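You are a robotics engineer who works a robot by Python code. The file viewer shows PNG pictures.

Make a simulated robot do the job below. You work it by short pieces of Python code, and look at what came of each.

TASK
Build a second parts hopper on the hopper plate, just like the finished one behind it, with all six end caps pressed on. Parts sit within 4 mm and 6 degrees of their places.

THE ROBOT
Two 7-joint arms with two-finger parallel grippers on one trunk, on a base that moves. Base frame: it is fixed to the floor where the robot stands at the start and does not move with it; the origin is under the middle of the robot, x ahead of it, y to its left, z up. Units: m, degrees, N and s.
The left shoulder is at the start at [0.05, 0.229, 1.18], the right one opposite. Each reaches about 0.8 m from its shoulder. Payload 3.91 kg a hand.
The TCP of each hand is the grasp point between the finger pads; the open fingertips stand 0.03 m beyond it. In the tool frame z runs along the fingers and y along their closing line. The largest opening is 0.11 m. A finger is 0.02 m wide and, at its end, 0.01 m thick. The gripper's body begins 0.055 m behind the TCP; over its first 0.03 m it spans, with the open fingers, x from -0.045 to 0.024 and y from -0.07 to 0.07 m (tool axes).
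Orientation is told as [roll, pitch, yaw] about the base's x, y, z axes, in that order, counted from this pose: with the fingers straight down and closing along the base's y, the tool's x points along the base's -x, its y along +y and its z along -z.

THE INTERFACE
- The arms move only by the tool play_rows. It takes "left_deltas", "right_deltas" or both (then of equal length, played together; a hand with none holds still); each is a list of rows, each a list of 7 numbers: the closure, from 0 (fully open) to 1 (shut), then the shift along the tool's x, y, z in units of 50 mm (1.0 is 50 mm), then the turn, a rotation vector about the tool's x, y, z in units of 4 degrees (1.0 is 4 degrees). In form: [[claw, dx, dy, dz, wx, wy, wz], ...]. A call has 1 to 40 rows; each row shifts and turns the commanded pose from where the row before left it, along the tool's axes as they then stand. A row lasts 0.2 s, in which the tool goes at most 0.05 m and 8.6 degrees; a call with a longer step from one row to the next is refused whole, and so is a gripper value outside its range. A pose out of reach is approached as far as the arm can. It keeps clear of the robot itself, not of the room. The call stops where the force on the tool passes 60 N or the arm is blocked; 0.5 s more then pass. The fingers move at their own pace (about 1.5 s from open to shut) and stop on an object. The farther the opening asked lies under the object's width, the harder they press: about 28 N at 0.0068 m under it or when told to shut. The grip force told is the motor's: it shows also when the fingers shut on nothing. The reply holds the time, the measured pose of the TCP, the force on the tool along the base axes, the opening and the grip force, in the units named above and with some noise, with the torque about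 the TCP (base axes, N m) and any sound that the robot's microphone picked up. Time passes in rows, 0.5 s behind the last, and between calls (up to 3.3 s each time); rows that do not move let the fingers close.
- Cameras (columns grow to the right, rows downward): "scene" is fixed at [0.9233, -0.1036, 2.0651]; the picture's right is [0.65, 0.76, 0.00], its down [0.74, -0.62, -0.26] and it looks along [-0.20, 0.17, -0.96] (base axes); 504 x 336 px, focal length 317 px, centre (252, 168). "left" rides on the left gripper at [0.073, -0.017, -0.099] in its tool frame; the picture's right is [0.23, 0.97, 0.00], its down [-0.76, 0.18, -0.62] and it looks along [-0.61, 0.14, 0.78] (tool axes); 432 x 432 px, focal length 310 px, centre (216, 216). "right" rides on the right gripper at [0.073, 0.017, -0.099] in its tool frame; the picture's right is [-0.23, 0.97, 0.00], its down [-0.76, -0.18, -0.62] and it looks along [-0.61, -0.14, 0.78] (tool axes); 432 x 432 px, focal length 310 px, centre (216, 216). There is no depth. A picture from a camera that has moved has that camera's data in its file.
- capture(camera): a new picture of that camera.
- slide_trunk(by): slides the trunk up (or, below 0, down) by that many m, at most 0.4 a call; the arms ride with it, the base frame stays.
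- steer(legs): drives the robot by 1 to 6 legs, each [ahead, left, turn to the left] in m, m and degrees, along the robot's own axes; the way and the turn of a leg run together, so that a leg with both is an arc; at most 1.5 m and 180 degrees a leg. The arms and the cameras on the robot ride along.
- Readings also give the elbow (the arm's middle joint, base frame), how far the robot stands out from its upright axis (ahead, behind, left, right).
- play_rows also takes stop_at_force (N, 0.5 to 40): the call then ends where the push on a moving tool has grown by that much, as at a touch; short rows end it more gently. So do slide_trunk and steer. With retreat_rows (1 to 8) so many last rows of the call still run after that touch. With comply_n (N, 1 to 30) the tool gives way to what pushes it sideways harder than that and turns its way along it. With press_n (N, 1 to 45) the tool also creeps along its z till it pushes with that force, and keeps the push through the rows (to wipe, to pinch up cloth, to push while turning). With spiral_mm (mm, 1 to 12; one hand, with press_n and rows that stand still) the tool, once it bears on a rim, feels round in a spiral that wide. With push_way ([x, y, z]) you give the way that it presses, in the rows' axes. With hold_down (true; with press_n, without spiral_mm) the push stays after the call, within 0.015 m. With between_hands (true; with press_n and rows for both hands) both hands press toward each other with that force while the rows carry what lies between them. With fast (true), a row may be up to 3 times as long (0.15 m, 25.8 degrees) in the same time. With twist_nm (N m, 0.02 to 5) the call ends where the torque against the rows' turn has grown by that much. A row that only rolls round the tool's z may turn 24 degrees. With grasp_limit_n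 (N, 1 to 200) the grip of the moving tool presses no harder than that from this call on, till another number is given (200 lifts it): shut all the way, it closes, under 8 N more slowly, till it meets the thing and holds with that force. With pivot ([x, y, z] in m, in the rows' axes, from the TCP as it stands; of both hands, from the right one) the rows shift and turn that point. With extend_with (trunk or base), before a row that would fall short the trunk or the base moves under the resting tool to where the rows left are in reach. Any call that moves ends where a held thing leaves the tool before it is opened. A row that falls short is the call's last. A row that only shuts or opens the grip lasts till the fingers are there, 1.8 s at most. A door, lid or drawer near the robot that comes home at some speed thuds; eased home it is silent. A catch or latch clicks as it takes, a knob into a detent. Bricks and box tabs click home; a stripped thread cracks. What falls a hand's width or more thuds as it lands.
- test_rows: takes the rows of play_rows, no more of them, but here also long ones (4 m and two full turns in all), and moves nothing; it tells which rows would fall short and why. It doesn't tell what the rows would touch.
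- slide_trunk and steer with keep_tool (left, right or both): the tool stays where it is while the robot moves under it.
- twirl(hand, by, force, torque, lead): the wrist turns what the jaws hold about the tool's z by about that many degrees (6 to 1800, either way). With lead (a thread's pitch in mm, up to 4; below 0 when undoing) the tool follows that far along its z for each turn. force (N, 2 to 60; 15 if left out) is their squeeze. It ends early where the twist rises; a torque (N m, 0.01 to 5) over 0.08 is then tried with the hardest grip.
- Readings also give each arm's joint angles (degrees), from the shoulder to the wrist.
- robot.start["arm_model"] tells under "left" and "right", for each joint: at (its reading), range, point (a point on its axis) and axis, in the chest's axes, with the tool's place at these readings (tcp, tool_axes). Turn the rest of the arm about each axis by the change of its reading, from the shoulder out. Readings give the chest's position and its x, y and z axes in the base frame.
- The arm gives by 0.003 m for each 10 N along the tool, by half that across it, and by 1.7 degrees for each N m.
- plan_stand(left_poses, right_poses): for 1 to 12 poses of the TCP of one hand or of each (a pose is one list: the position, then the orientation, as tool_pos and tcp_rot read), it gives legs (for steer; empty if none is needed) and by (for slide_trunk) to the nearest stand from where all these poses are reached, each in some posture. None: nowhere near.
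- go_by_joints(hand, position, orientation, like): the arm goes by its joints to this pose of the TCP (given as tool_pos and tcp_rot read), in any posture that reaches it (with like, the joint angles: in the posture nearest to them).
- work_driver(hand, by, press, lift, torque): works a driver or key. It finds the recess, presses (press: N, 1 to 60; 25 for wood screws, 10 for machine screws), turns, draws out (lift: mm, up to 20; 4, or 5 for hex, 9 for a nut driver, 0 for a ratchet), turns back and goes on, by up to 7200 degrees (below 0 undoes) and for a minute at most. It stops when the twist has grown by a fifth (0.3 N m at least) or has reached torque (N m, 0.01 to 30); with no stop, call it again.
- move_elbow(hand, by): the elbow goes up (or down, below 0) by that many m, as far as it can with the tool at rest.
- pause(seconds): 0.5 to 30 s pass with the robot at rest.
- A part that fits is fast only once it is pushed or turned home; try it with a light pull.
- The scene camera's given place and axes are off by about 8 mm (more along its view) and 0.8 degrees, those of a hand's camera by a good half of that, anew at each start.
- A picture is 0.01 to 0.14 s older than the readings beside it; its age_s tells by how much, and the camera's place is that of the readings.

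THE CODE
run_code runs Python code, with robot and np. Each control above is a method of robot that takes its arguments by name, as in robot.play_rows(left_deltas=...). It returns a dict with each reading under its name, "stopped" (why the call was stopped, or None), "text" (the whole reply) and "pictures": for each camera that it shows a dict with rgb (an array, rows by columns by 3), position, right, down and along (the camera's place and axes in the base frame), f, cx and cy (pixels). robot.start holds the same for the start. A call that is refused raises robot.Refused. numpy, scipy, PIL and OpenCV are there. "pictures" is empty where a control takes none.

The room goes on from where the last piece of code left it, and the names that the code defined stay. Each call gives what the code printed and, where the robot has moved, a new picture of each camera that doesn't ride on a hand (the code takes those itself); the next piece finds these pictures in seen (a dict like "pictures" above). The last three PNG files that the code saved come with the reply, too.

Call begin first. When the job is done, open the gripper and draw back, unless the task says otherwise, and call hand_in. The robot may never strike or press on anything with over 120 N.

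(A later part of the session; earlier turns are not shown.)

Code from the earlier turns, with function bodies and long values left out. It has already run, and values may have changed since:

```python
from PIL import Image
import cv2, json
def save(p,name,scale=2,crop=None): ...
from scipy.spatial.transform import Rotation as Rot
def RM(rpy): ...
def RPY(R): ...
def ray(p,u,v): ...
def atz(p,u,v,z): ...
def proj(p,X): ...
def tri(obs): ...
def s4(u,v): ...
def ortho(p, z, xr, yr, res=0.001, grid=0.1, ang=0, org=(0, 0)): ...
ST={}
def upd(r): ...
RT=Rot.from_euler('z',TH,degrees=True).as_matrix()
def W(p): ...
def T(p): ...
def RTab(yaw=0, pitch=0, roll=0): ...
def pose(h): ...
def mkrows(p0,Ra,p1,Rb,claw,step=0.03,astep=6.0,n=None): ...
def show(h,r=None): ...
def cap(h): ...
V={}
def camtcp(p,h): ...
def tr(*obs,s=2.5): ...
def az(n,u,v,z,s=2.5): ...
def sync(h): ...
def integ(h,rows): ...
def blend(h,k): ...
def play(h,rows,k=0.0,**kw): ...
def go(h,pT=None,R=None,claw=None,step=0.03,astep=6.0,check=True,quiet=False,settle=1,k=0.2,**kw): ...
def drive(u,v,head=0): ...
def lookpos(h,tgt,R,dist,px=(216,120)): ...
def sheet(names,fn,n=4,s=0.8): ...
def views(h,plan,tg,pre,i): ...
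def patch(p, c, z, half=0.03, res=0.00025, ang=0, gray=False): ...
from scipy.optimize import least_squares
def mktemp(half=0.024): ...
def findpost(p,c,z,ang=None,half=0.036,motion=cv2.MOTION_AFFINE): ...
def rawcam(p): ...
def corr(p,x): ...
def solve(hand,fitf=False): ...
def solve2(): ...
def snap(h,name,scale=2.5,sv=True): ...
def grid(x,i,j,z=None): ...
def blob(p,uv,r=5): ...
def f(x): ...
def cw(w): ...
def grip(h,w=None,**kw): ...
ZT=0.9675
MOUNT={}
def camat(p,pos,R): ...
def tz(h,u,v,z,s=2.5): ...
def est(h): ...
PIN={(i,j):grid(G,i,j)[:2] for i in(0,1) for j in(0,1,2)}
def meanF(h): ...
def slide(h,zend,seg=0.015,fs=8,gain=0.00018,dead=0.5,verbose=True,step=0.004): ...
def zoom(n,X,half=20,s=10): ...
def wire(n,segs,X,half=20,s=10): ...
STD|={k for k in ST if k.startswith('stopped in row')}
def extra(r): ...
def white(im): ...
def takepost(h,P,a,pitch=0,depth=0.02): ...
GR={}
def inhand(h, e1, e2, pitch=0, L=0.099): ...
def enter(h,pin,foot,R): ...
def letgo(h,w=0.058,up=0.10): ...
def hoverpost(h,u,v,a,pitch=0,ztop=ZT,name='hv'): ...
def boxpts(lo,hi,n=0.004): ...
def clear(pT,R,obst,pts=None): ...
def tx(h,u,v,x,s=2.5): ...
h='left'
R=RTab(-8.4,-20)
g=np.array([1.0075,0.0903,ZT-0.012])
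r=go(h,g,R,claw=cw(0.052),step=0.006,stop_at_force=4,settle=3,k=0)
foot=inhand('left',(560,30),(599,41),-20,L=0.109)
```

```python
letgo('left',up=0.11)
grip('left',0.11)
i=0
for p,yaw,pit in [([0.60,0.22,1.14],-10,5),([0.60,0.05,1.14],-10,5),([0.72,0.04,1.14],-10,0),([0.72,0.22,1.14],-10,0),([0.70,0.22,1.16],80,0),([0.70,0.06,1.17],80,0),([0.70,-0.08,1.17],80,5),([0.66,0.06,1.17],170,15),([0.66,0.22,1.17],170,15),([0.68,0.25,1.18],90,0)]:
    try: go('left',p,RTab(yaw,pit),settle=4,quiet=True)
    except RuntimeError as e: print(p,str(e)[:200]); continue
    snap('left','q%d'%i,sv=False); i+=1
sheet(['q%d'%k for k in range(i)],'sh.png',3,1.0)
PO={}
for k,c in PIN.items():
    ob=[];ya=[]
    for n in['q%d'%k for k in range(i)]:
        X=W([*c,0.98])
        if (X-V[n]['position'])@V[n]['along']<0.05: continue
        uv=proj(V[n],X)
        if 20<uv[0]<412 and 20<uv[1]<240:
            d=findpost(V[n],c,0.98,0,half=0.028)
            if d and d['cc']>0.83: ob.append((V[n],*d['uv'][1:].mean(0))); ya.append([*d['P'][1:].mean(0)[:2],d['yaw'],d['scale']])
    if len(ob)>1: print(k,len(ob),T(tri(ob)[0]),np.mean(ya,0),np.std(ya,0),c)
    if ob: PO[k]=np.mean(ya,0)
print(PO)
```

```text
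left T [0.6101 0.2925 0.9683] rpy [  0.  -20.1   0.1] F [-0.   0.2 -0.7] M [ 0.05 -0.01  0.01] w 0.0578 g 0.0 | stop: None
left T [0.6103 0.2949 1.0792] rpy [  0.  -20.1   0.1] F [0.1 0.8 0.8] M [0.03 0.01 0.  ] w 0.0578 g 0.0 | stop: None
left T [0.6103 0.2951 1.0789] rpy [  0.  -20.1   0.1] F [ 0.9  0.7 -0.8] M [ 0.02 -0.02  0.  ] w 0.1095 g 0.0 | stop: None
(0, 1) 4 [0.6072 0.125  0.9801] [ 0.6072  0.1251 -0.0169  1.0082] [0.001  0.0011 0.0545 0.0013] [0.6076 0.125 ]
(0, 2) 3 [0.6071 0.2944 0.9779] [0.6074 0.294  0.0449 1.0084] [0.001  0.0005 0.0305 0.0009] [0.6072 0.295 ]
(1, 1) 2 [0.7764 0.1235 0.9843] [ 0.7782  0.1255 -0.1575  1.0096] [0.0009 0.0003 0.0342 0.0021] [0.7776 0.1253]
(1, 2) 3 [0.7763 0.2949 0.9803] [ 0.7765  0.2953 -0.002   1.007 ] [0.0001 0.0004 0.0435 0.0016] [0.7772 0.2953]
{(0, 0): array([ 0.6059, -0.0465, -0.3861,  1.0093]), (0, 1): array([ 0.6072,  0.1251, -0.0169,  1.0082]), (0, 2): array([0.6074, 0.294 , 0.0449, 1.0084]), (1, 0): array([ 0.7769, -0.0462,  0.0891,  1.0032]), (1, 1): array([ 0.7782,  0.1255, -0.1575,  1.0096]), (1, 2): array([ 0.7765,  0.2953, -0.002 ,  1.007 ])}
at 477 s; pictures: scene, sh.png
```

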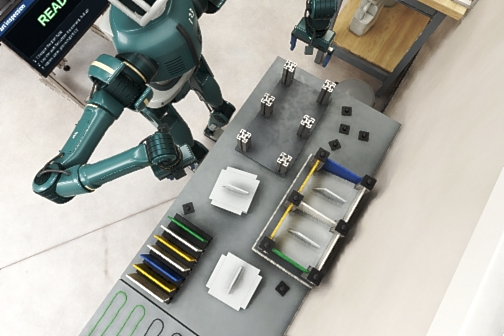

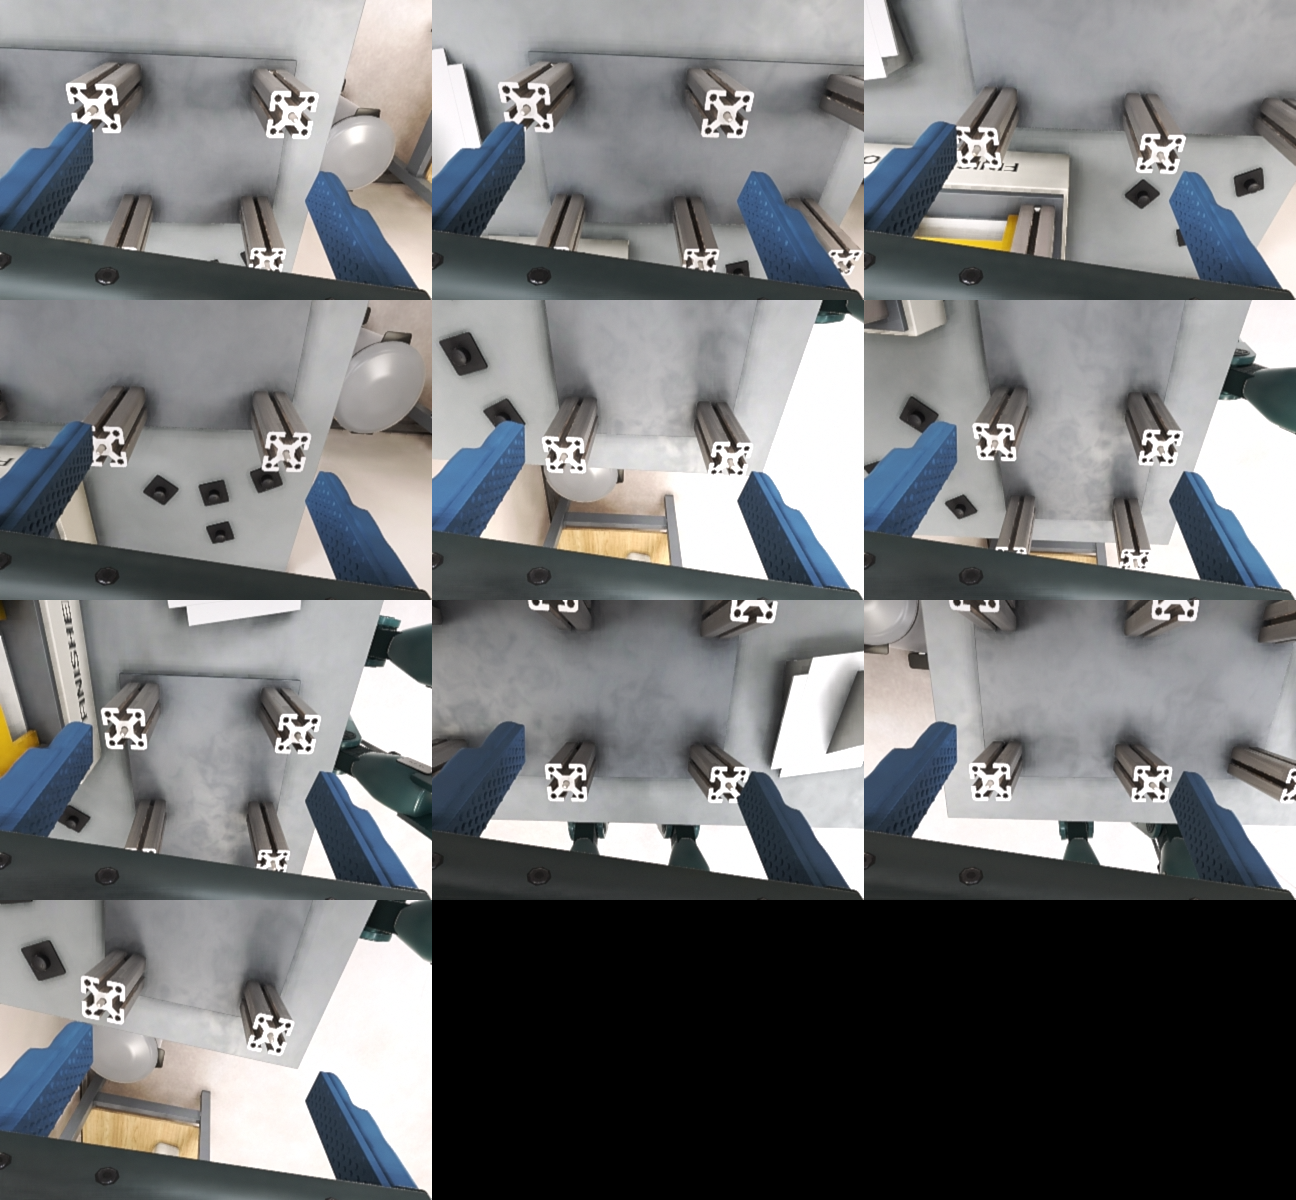

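```python
from scipy.ndimage import map_coordinates
G=np.array([0.6072,-0.0455,0.001,0.170,0.170,0.9935]); PIN={(i,j):grid(G,i,j)[:2] for i in(0,1) for j in(0,1,2)}
ZTAB=0.8475; ZPL=0.860
A_,B_=0.0805,0.063
FXY=np.array([[-A_,-B_],[-A_,B_],[-B_,B_],[-B_,A_],[B_,A_],[B_,B_],[A_,B_],[A_,-B_],[B_,-B_],[B_,-A_],[-B_,-A_],[-B_,-B_]])
FPTS=np.c_[FXY,0.034+0.3906*FXY[:,0]-0.0008*(np.abs(FXY[:,1])>0.07)]
FSEG=[(FPTS[i],FPTS[(i+1)%12]) for i in range(12)]
def place(P,x):  # x = u,v,z,yaw(deg) -> table coords
    return np.atleast_2d(P)@Rot.from_euler('z',x[3],degrees=True).as_matrix().T+np.array(x[:3])
def handmask(p):
    im=p['rgb'].astype(int); m=((im[...,2]-im[...,0]>18)&(im[...,2]<200)&(im[...,1]>im[...,0])).astype(np.uint8)
    yy,xx=np.mgrid[:432,:432]
    m|=(yy>(229+xx*0.141 if p['hand']=='left' else 321-xx*0.141)).astype(np.uint8)
    return cv2.dilate(m,np.ones((7,7),np.uint8))>0
def edgefit(ps,segs,x0,free=(0,1,3),rng=(6,3,2),minc=12,gray=None,usemask=True):
    x=np.array(x0,float)
    for r in rng:
        data=[]
        for p in ps:
            g=p['rgb'].astype(np.float32).mean(2) if gray is None else gray(p['rgb'].astype(np.float32)); hm=handmask(p)
            for a,b in segs:
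                n=max(2,int(np.linalg.norm(b-a)/0.004)); t=np.linspace(0.12,0.88,n)[:,None]; L=a+t*(b-a)
                uv=proj(p,place(L,x)@RT.T); d=uv[-1]-uv[0]
                if np.linalg.norm(d)<2: continue
                d/=np.linalg.norm(d); nr=np.array([-d[1],d[0]]); s=np.arange(-r-1,r+1.01,0.25)
                for l,c in zip(L,uv):
                    if not(r+2<c[0]<429-r and r+2<c[1]<429-r) or (usemask and hm[int(c[1]),int(c[0])]): continue
                    q=c+s[:,None]*nr; pr=sum(map_coordinates(g,[q[:,1]+k*d[1],q[:,0]+k*d[0]],order=1) for k in(-1,0,1))/3
                    gr=np.abs(pr[8:]-pr[:-8]); k=gr.argmax()
                    if gr[k]<minc or k in(0,len(gr)-1): continue
                    w=np.clip(gr-0.8*gr[k],0,None)*(np.abs(np.arange(len(gr))-k)<6); off=(w*s[4:-4]).sum()/w.sum()
                    data.append((p,l,c+off*nr,nr))
        def f(y):
            xx=x.copy(); xx[list(free)]=y
            return np.array([(proj(p,place(l,xx)@RT.T)-c)@nr for p,l,c,nr in data])
        rr=least_squares(f,x[list(free)],loss='cauchy',f_scale=0.5,x_scale=[1 if k==3 else 0.001 for k in free]); x[list(free)]=rr.x
    return x,len(data),float(np.median(np.abs(rr.fun)))
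def overlay(p,segs,x,name,s=2.5):
    im=cv2.resize(p['rgb'][:300],None,fx=s,fy=s,interpolation=cv2.INTER_CUBIC)
    for a,b in segs:
        q=(proj(p,place([a,b],x)@RT.T)+.5)*s-.5
        cv2.line(im,tuple(np.round(q[0]*16).astype(int)),tuple(np.round(q[1]*16).astype(int)),(255,0,0),1,cv2.LINE_AA,4)
    Image.fromarray(im).save(name+'.png')
go('left',[0.60,0.32,1.18],RTab(60,0))
go('right',[0.64,-0.225,1.10],RTab(8.4),claw=cw(0.05),settle=4); q=snap('right','f0',sv=False)
x,n,e=edgefit([q],FSEG,[0.6684,-0.221,ZTAB,8.44]); print(x,n,e); overlay(q,FSEG,x,'f0')
print(edgefit([V[k] for k in('b1','cl7','cr13','cr10','cl0','cl12')],FSEG,[0.6684,-0.221,ZTAB,8.44],free=(0,1,2,3)))
```

```text
left T [0.6016 0.3176 1.1807] rpy [-0.3  0.  60. ] F [0.1 0.1 0.3] M [0.01 0.07 0.04] w 0.1095 g 0.1 | stop: None
right T [ 0.6415 -0.2231  1.0991] rpy [-0.   0.1  8.5] F [-0.5  0.1  0.2] M [-0.02 -0.03 -0.02] w 0.0499 g 0.2 | stop: None
[ 0.6683 -0.2208  0.8475  8.7308] 132 0.23667556975900655
(array([ 0.6687, -0.2205,  0.8481,  8.7454]), 800, 0.2594319127062049)
at 481 s; pictures: scene, f0.png
```

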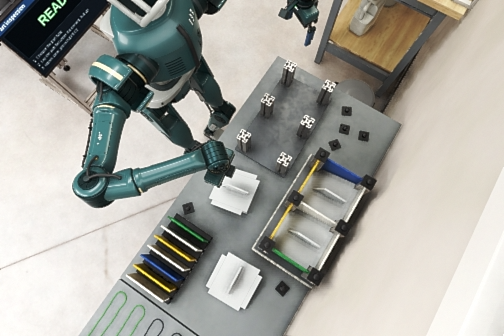

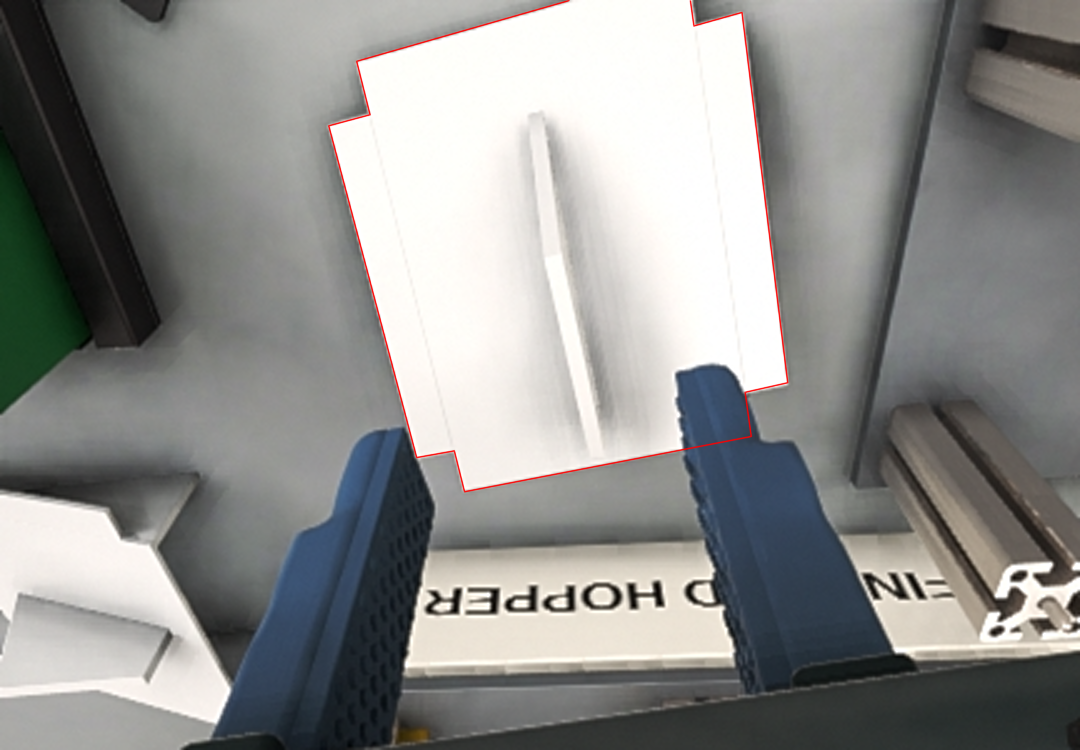

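```python
XF=np.array([0.6685,-0.2207,ZTAB,8.74])
for o in([('f0',555,257),('cl7',583,497)],[('f0',597,456),('cl7',401,488)],[('f0',535,112),('cl7',630,412)]):
    X,e=tr(*o); print(Rot.from_euler('z',-XF[3],degrees=True).apply(X-XF[:3]),e)
h='right'; g=place([0.014,0,0.082],XF)[0]; R=RTab(XF[3])
go(h,g+[0,0,0.06],R,claw=cw(0.03),settle=3,k=0.4)
r=go(h,g,step=0.008,stop_at_force=5,settle=3,k=0); assert not r['stopped']
grip(h); GR[h]=pose(h); snap(h,'f1',sv=False)
go(h,g+[0,0,0.02],step=0.005,settle=4); print(meanF(h))
q=snap(h,'f2',sv=False); q=camat(q,*pose(h))
x,n,e=edgefit([q],FSEG,XF+[0,0,0.02,0]); print(x,n,e); overlay(q,FSEG,x,'f2')
```

```text
[-0.0199  0.0005  0.0906] 0.5
[ 0.0593 -0.0001  0.0912] 0.0
[-0.0494  0.      0.0113] 0.0
right T [ 0.6842 -0.2181  0.9896] rpy [-0.   0.1  8.5] F [ 0.1  0.3 -0.3] M [0.01 0.02 0.02] w 0.0298 g 0.1 | stop: None
right T [ 0.6836 -0.2183  0.9299] rpy [-0.   0.1  8.5] F [ 0.5 -0.1 -0.5] M [-0.01  0.    0.01] w 0.0298 g 0.1 | stop: None
right T [ 0.6836 -0.2183  0.9298] rpy [0.1 0.1 8.5] F [-0.   0.5 -0.3] M [ 0.01 -0.06  0.  ] w 0.0056 g 28.2 | stop: None
right T [ 0.6817 -0.2193  0.9507] rpy [-0.   0.1  8.5] F [-0.3  0.5 -1.3] M [-0.01 -0.02 -0.04] w 0.0056 g 28.0 | stop: None
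[-0.0825  0.1723 -1.54  ]
[ 0.6671 -0.2202  0.8675  8.2705] 36 0.03871500841861291
at 489 s; pictures: scene, f2.png
```

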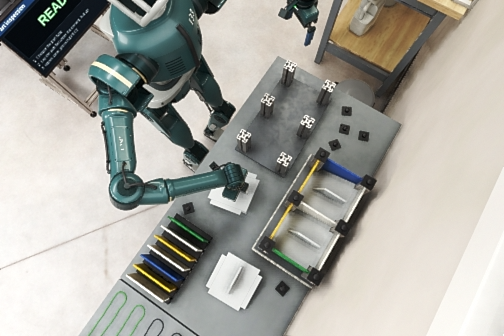

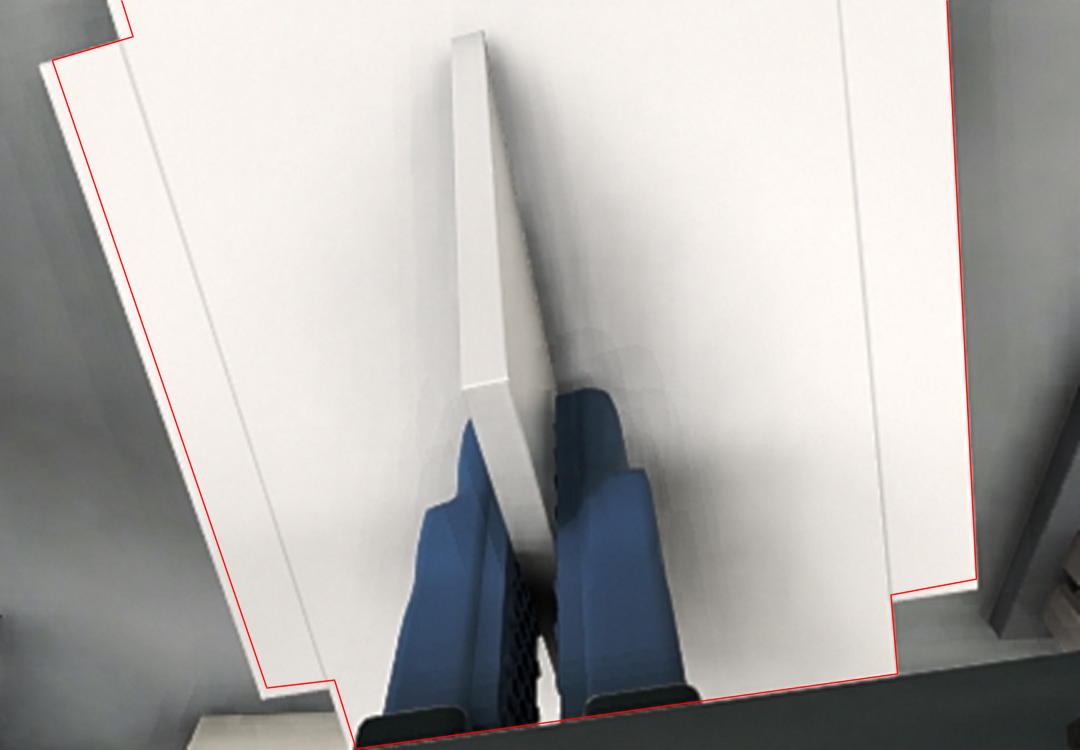

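```python
def inhandfit(h,q,segs,x0,**kw):
    # pose of the held thing relative to the tool (camera fixed on the tool, so no pose noise)
    p,R=q['tcp'],q['R']; qq=camat(q,p,R); x,n,e=edgefit([qq],segs,x0,**kw)
    rel=R.T@(W(x[:3])-p); Rrel=R.T@RT@Rot.from_euler('z',x[3],degrees=True).as_matrix()
    print('fit',x,n,round(e,2),'in tool',rel,'yaw rel',round(x[3]-RPY(RT.T@R)[2],2)); return x,rel,Rrel,qq
x,rel,Rrel,qq=inhandfit(h,V['f1'],FSEG,XF,free=(0,1,2,3),rng=(9,5,3,2))
x,rel,Rrel,qq=inhandfit(h,V['f2'],FSEG,XF+[0,0,0.022,0],free=(0,1,2,3),rng=(9,5,3,2)); overlay(qq,FSEG,x,'f2')
go(h,[g[0],g[1],1.10],step=0.02)
C1=(PIN[0,0]+PIN[1,1])/2; R=RTab(0.05)
tg=lambda zb,C=C1: np.array([C[0],C[1],zb])-T(R@rel)
go(h,tg(1.018),R,step=0.02,settle=4,k=0.4)
r=go(h,tg(0.998),step=0.005,settle=4,stop_at_force=3,k=0.3); print((est(h)-tg(0.998))*1000)
q=snap(h,'f3')
```

```text
fit [ 0.669  -0.2201  0.8493  8.4327] 80 0.15 in tool [0.0146 0.0002 0.0805] yaw rel -0.07
fit [ 0.6671 -0.2213  0.8702  8.4748] 80 0.15 in tool [0.0147 0.0002 0.0805] yaw rel -0.03
right T [ 0.6828 -0.2192  1.1011] rpy [-0.   0.1  8.5] F [-0.3 -0.1 -1.6] M [ 0.02 -0.02 -0.04] w 0.0056 g 28.1 | stop: None
right T [0.7054 0.0387 1.0978] rpy [-0.1  0.1  0.2] F [ 0.3  0.3 -2.1] M [ 0.01 -0.01  0.01] w 0.0056 g 27.8 | stop: None
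right T [0.7066 0.0402 1.0795] rpy [-0.1  0.1  0.2] F [ 0.  -0.6 -2.7] M [-0.02  0.04  0.02] w 0.0056 g 27.8 | stop: None
[-0.8796  0.8576  0.2855]
at 496 s; pictures: scene, f2.png, f3.png
```

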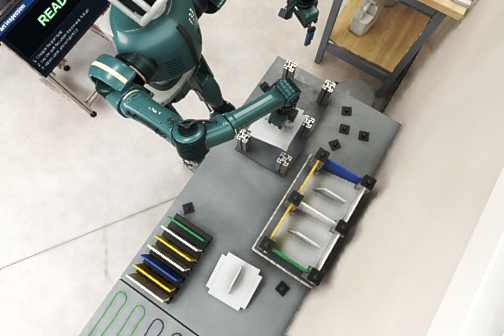

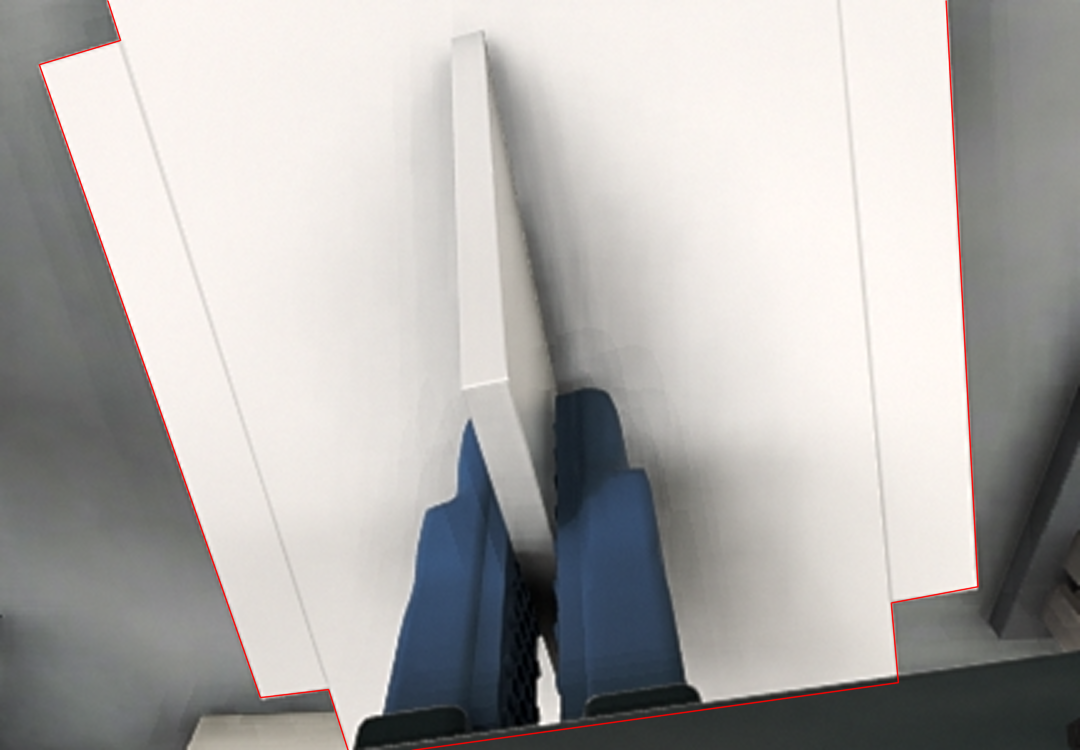

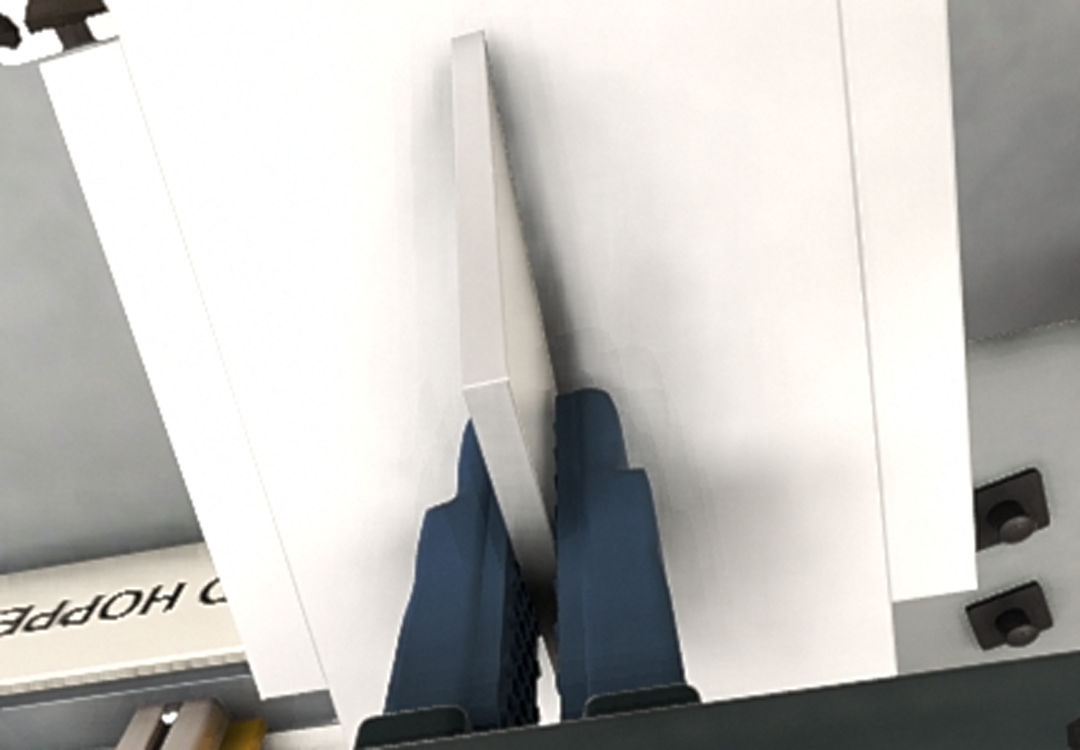

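```python
r=go(h,tg(0.965),step=0.004,settle=3,stop_at_force=3,k=0); print((est(h)-tg(0.965))*1000); snap(h,'f3')
if not r['stopped']:
    r=go(h,tg(0.90),step=0.005,settle=3,stop_at_force=4,k=0); print((est(h)-tg(0.90))*1000,meanF(h)); snap(h,'f4')
if not r['stopped']:
    r=go(h,tg(0.866),step=0.005,settle=3,stop_at_force=4,k=0); print((est(h)-tg(0.866))*1000,meanF(h)); snap(h,'f5')
```

```text
right T [0.7055 0.0391 1.0464] rpy [-0.1  0.1  0.2] F [-0.9 -0.1 -2.5] M [0.   0.   0.02] w 0.0056 g 27.9 | stop: None
[-1.1167 -0.7444  0.6355]
right T [0.7059 0.0387 0.9819] rpy [-0.1  0.1  0.2] F [ 0.3 -0.5 -1.3] M [-0.   -0.01  0.  ] w 0.0056 g 27.9 | stop: None
[-1.051  -0.8696  0.7355] [ 0.0916 -0.3113 -1.65  ]
right T [0.706  0.0387 0.947 ] rpy [-0.1  0.1  0.2] F [-1.3 -0.3 -1.8] M [ 0.01 -0.03  0.  ] w 0.0056 g 27.6 | stop: None
[-1.3906 -1.2875  0.4855] [-0.2385 -0.0933 -1.95  ]
at 505 s; pictures: scene, f3.png, f4.png, f5.png
```

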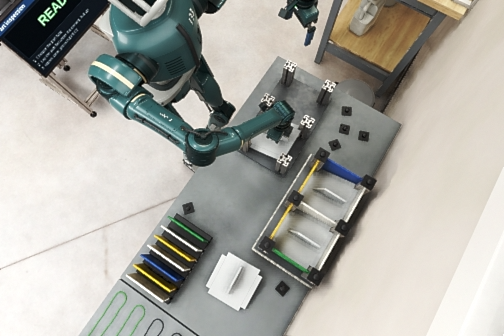

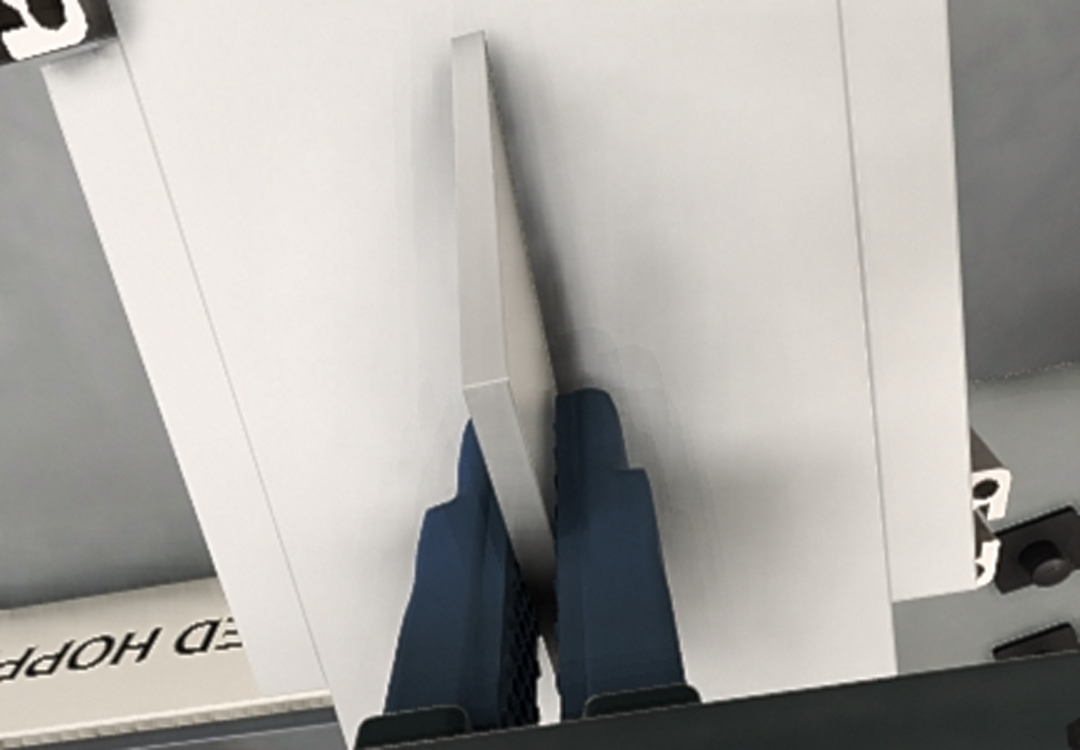

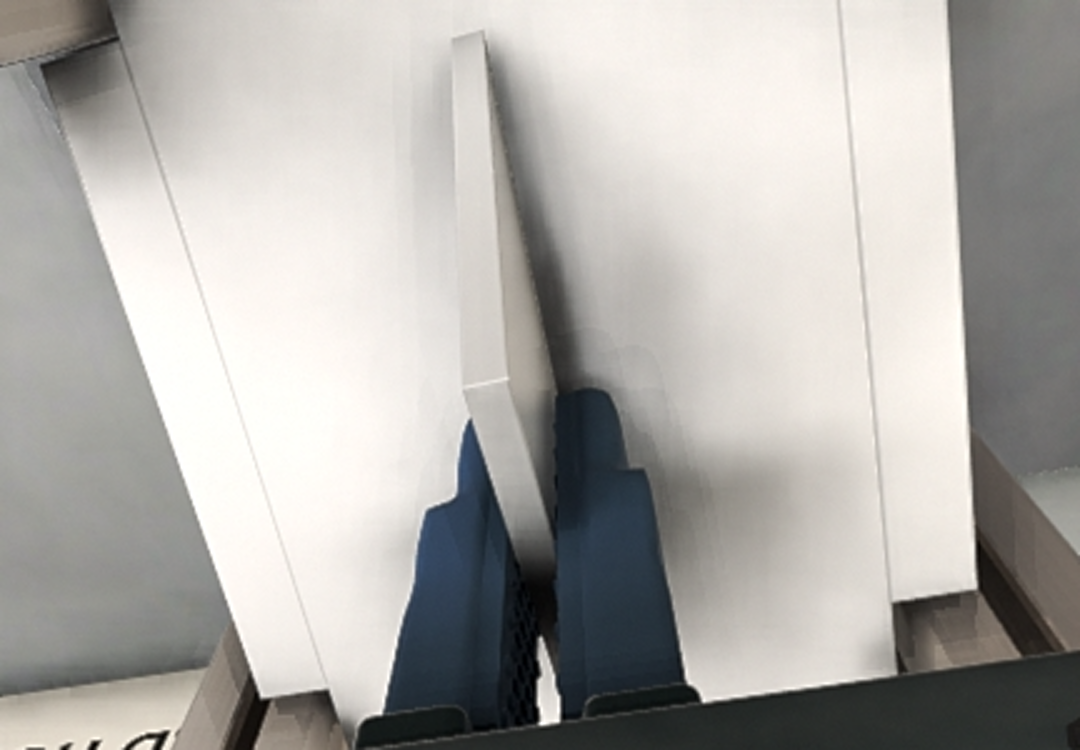

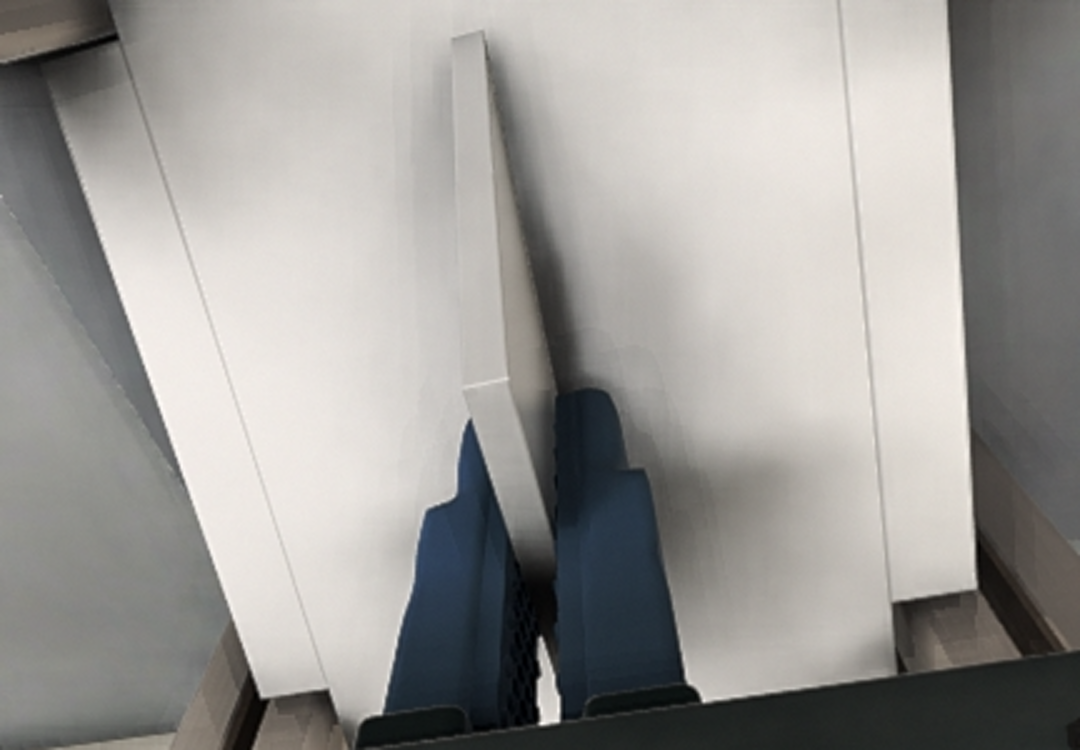

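```python
c=np.array([0.001,0.0008,0])
go(h,tg(0.866)+c,settle=3,k=0,stop_at_force=4); print((est(h)-tg(0.866))*1000,meanF(h))
r=go(h,tg(0.854)+c,step=0.002,settle=3,stop_at_force=4,k=0); print((est(h)-tg(0.860))*1000)
letgo(h,0.03,up=0.10)
go(h,[0.67,0.04,1.13],settle=4,claw=0); q=snap(h,'f6',sv=False)
x,n,e=edgefit([q],FSEG,[*C1,ZPL,0]); print(x,n,e,C1); overlay(q,FSEG,x,'f6')
```

```text
right T [0.7077 0.0402 0.9462] rpy [-0.1  0.1  0.2] F [-0.1  0.3 -1.9] M [-0.   -0.01 -0.01] w 0.0056 g 28.4 | stop: None
[ 0.3553  0.7872 -0.6145] [ 0.3821 -0.2866 -1.53  ]
STOPPED stopped in row 6 (right hand): the force on the tool changed by as much as was asked; the commanded pose now lies on the row's line, as far along as the tool got
right T [0.7081 0.041  0.9412] rpy [0.  0.1 0.3] F [-0.8 -0.3  0.1] M [ 0.05 -0.06  0.02] w 0.0056 g 28.4 | stop: stopped in row 6 (right hand): the force on the tool changed by as much as was asked; the commanded pose now lies on the row's line, as far along as the tool got
[0.8133 1.6883 0.4206]
right T [0.7066 0.0399 0.9414] rpy [0.  0.1 0.3] F [0.5 0.4 0.3] M [ 0.01 -0.03 -0.04] w 0.0297 g 0.1 | stop: None
right T [0.7068 0.0397 1.0399] rpy [0.  0.1 0.3] F [-0.7 -0.4 -0.5] M [-0.04  0.02  0.02] w 0.0297 g 0.1 | stop: None
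right T [0.6683 0.0401 1.1282] rpy [ 0.  -0.2  0.3] F [ 0.2 -0.3 -0.7] M [0.01 0.02 0.04] w 0.1102 g 0.0 | stop: None
[0.6926 0.0409 0.86   0.2856] 130 0.1716683721881404 [0.6921 0.0396]
at 515 s; pictures: scene, f6.png
```

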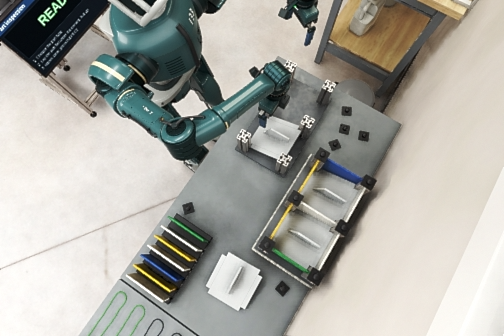

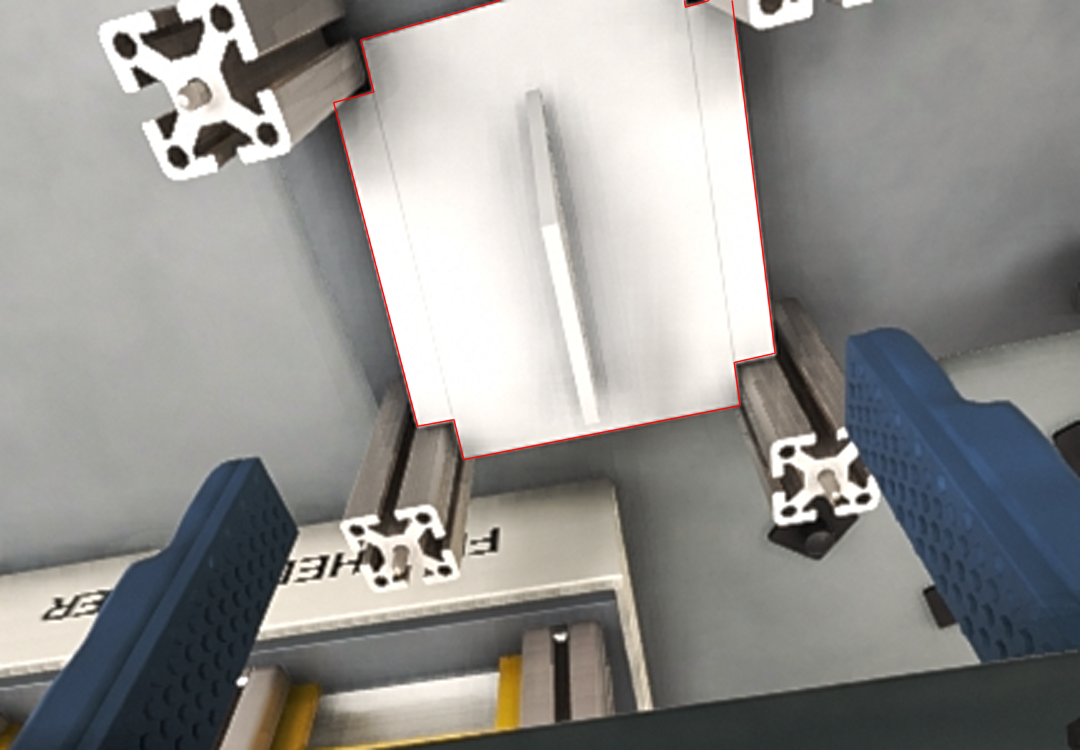

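```python
def postsin(q,ks=None,thr=0.78):
    out={}
    for k in ks or PIN:
        X=W([*PIN[k],0.98])
        if (X-q['position'])@q['along']<0.03: continue
        uv=proj(q,X)
        if 15<uv[0]<417 and 15<uv[1]<270:
            d=findpost(q,PIN[k],0.98,0,half=0.028)
            if d and d['cc']>thr: out[k]=d['P'][1:].mean(0)[:2]; print('  post',k,round(d['cc'],2),((out[k]-PIN[k])*1000).round(1),round(d['yaw'],1),round(d['scale'],3))
    return out
postsin(q)
go('right',[0.55,-0.28,1.20],RTab(-40))
go('left',[0.62,0.15,1.18],RTab(90,0))
drive(0.30,-0.62)
go('left',[0.80,-0.50,1.14],RTab(95,0),settle=4); q=snap('left','f0')
```

```text
post (0, 0) 0.88 [ 0.2 -0.1] -0.4 1.004
  post (1, 0) 0.81 [0.9 0.2] 0.1 1.007
right T [ 0.5488 -0.2789  1.2012] rpy [  0.2   0.  -40.2] F [-0.1  0.7 -0.9] M [0.   0.   0.01] w 0.1102 g 0.2 | stop: None
left T [0.6215 0.1487 1.1777] rpy [-0.1 -0.3 90.1] F [ 0.1 -0.7 -0.1] M [-0.02  0.01 -0.04] w 0.1095 g 0.1 | stop: None
   ! stops so far : 1
   ! stopped in leg 1 : the robot was blocked (the scanner: something stands in the base's way); the commanded pose is now the measured one
robot at [ 0.289 -0.491] 0.4 stopped in leg 1: the robot was blocked (the scanner: something stands in the base's way); the commanded pose is now the measured one [0.465, 0.295, 0.454, 0.589]
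   ! stops so far : 1
left T [ 0.7998 -0.5009  1.1412] rpy [ 0.2 -0.1 95. ] F [0.2 0.3 0.4] M [0.01 0.03 0.01] w 0.1095 g 0.1 | stop: None
at 531 s; pictures: scene, f0.png
```

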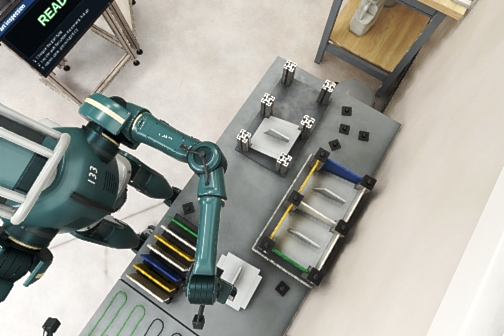

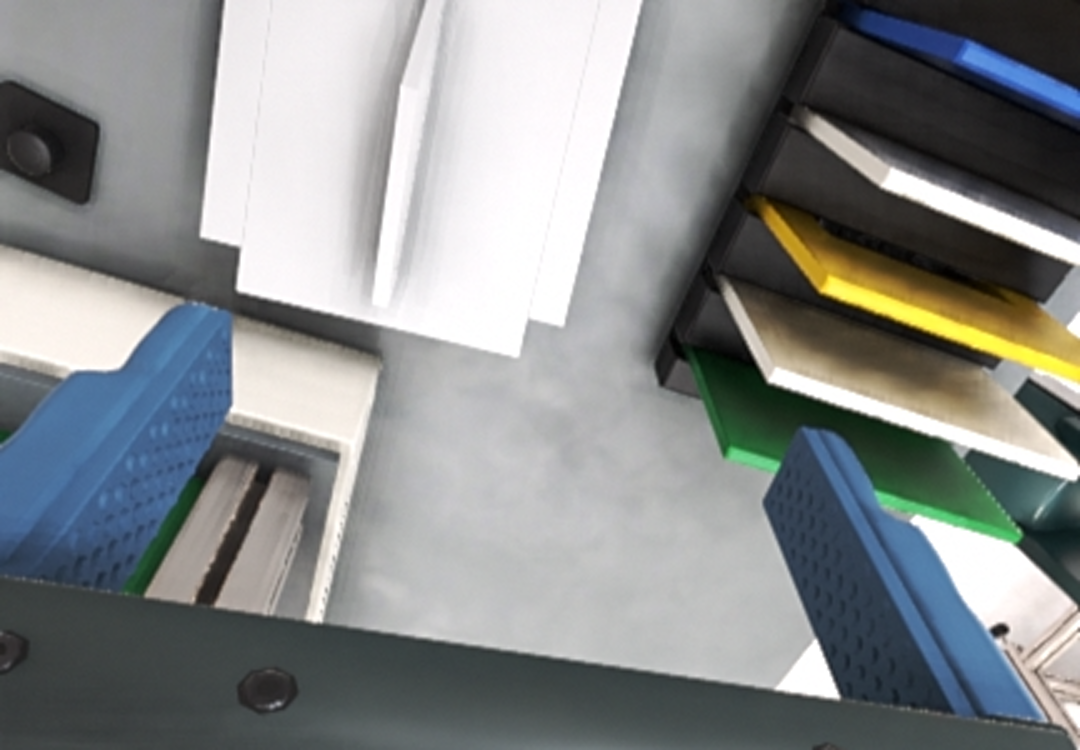

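```python
STD.add('stops so far')
a_,b_=az('f0',237,291,0.913),az('f0',520,357,0.913); d=a_-b_; yaw=np.degrees(np.arctan2(d[1],d[0]))+90
c=(a_+b_)/2-0.0805*np.array([np.cos(np.radians(yaw)),np.sin(np.radians(yaw)),0]); print(c,yaw,np.linalg.norm(d))
x,n,e=edgefit([V['f0']],FSEG,[c[0],c[1],ZTAB,yaw]); print(x,n,e)
go('left',place([-0.035,0,0],x)[0]*[1,1,0]+[0,0,1.11],RTab(x[3],0),settle=4,claw=cw(0.03)); q=snap('left','f1',sv=False)
XF,n,e=edgefit([q,V['f0']],FSEG,x); print(XF,n,e); overlay(q,FSEG,XF,'f1')
```

```text
[ 0.8439 -0.4996  0.913 ] 93.00516632254904 0.12697190765543012
[ 0.8442 -0.4992  0.8475 92.5304] 102 0.23994894037795061
left T [ 0.8457 -0.5353  1.1106] rpy [ 0.1  0.2 92.7] F [-0.7 -0.4  0.3] M [ 0.01 -0.   -0.01] w 0.0306 g 0.0 | stop: None
[ 0.8441 -0.4994  0.8475 92.5461] 231 0.2563913743199643
at 533 s; pictures: scene, f1.png
```

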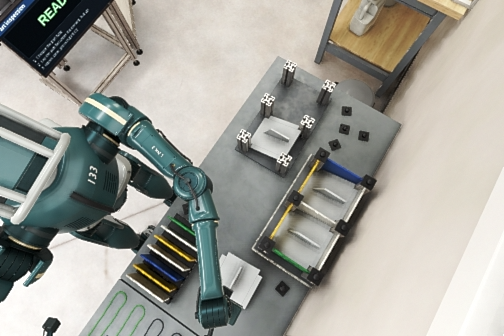

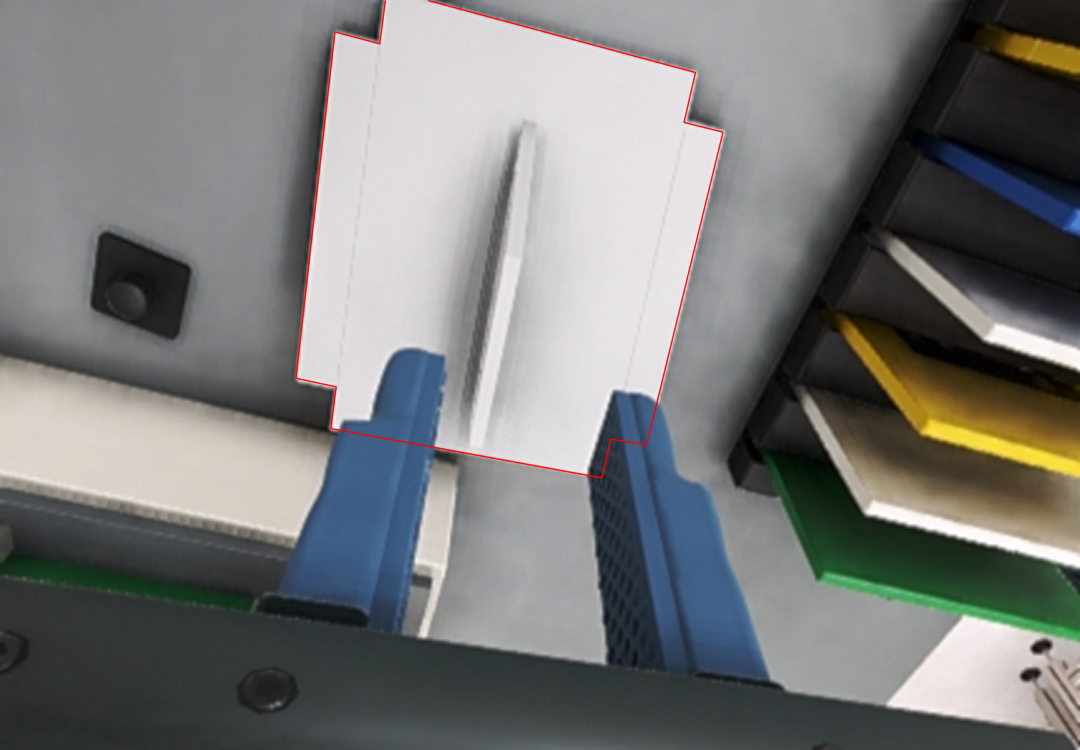

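```python
h='left'; g=place([0.014,0,0.082],XF)[0]; R=RTab(XF[3])
go(h,g+[0,0,0.06],R,claw=cw(0.03),settle=3,k=0.4)
r=go(h,g,step=0.008,stop_at_force=5,settle=3,k=0); assert not r['stopped']
grip(h); assert 0.004<ST['left_gripper_width']<0.008
go(h,g+[0,0,0.02],step=0.005,settle=4); print(meanF(h))
q=snap(h,'f2',sv=False)
x,rel,Rrel,qq=inhandfit(h,V['f2'],FSEG,XF+[0,0,0.021,0],free=(0,1,2,3),rng=(9,5,3,2)); overlay(qq,FSEG,x,'f2')
go(h,[g[0],g[1],1.125],step=0.02)
go(h,[0.70,-0.42,1.125],step=0.02)
go(h,[0.70,-0.33,1.125],RTab(0),step=0.02,astep=4)
```

```text
left T [ 0.8441 -0.4852  0.989 ] rpy [ 0.1  0.2 92.7] F [ 0.1 -0.3  0.5] M [-0.    0.02 -0.01] w 0.0306 g 0.0 | stop: None
left T [ 0.8443 -0.4843  0.9288] rpy [ 0.1  0.2 92.7] F [-0.7 -0.4 -0.9] M [ 0.02  0.02 -0.01] w 0.0306 g 0.1 | stop: None
left T [ 0.8444 -0.4843  0.929 ] rpy [ 0.   0.2 92.7] F [-0.4  0.8  1.1] M [-0.07 -0.02 -0.03] w 0.006 g 28.1 | stop: None
left T [ 0.8453 -0.4841  0.9497] rpy [ 0.1  0.2 92.7] F [ 0.3 -0.1 -1.4] M [0.02 0.   0.  ] w 0.006 g 27.5 | stop: None
[-0.1404  0.2218 -1.58  ]
fit [ 0.8455 -0.4984  0.8694 92.6413] 75 0.09 in tool [0.0141 0.0003 0.0804] yaw rel -0.06
left T [ 0.8406 -0.4874  1.1239] rpy [ 0.1  0.2 92.7] F [-0.1 -0.7 -2. ] M [0.02 0.04 0.02] w 0.006 g 28.0 | stop: None
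left T [ 0.6998 -0.421   1.1252] rpy [ 0.  -0.3 92.7] F [-0.1 -0.7 -0.7] M [ 0.03  0.01 -0.03] w 0.006 g 27.5 | stop: None
left T [ 0.6992 -0.3315  1.1269] rpy [ 0.2  0.1 -0. ] F [-0.6  0.6 -2.2] M [ 0.01 -0.01  0.01] w 0.006 g 27.7 | stop: None
at 550 s; pictures: scene, f2.png
```

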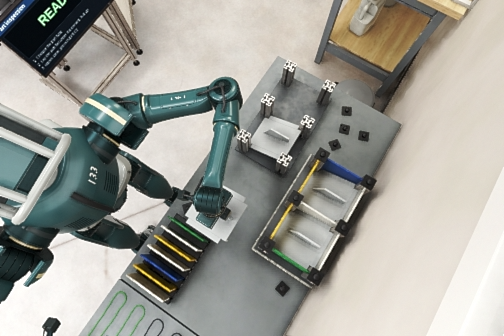

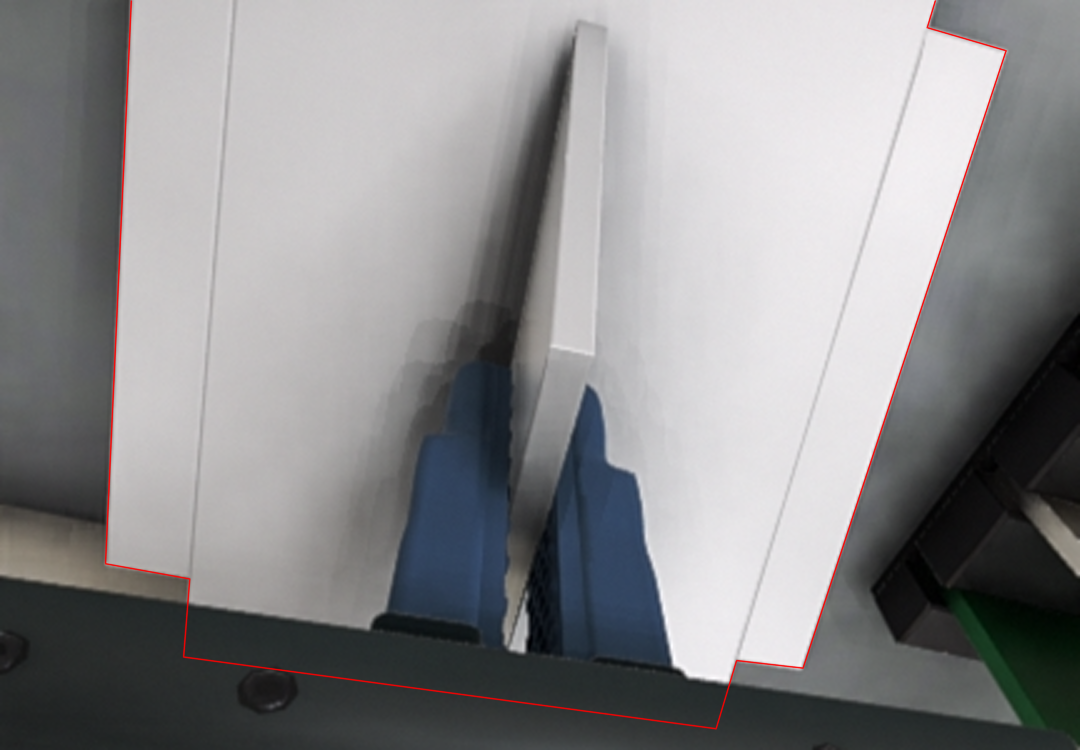

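```python
drive(0.26,-0.02)
C2=(PIN[0,1]+PIN[1,2])/2; R=RTab(0.05)
q=snap(h,'f2',sv=False)
p,Rm=pose(h); x0=np.r_[T(p+Rm@rel),RPY(RT.T@Rm)[2]]
x,rel,Rrel,qq=inhandfit(h,q,FSEG,x0,free=(0,1,2,3),rng=(5,3,2))
tg=lambda zb,C=C2: np.array([C[0],C[1],zb])-T(R@rel)
go(h,tg(1.018),R,step=0.02,settle=4,k=0.4); print((est(h)-tg(1.018))*1000)
r=go(h,tg(0.998),step=0.005,settle=4,stop_at_force=3,k=0.3); print((est(h)-tg(0.998))*1000)
r=go(h,tg(0.965),step=0.004,settle=3,stop_at_force=3,k=0.2); print((est(h)-tg(0.965))*1000); snap(h,'f3')
if not r['stopped']:
    r=go(h,tg(0.90),step=0.005,settle=3,stop_at_force=4,k=0.2); print((est(h)-tg(0.90))*1000,meanF(h))
if not r['stopped']:
    r=go(h,tg(0.866),step=0.005,settle=3,stop_at_force=4,k=0); print((est(h)-tg(0.866))*1000,meanF(h)); snap(h,'f5')
```

```text
robot at [ 0.256 -0.021] 0.2 None [0.46, 0.295, 0.488, 0.588]
fit [0.6563 0.1434 1.0452 0.0164] 74 0.26 in tool [0.0143 0.0004 0.0807] yaw rel -0.28
left T [0.7073 0.2103 1.0996] rpy [ 0.3 -0.1  0.4] F [-0.4 -0.1 -1.9] M [ 0.02 -0.02 -0.04] w 0.006 g 27.4 | stop: None
[0.7931 1.0854 0.6949]
left T [0.7055 0.2087 1.077 ] rpy [ 0.3 -0.1  0.3] F [-0.6 -0.2 -2.5] M [0. 0. 0.] w 0.006 g 28.3 | stop: None
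[ 0.0797 -0.4797 -1.2051]
left T [0.7046 0.2088 1.0457] rpy [ 0.3 -0.1  0.4] F [ 0.1 -0.1 -1.1] M [-0.01 -0.03 -0.01] w 0.006 g 27.3 | stop: None
[-1.4373  0.3138  0.2449]
left T [0.7052 0.2079 0.9814] rpy [ 0.3 -0.1  0.3] F [ 0.9 -0.4 -1. ] M [-0.02 -0.02  0.01] w 0.006 g 27.5 | stop: None
[-0.9314 -0.5313  0.8449] [ 0.2568 -0.3523 -1.73  ]
left T [0.705  0.2093 0.9462] rpy [ 0.3 -0.1  0.3] F [-0.7  0.3 -1.5] M [-0.02 -0.02  0.02] w 0.006 g 28.2 | stop: None
[-0.8665  0.1816 -0.5051] [ 0.0371 -0.1163 -2.04  ]
at 568 s; pictures: scene, f3.png, f5.png
```

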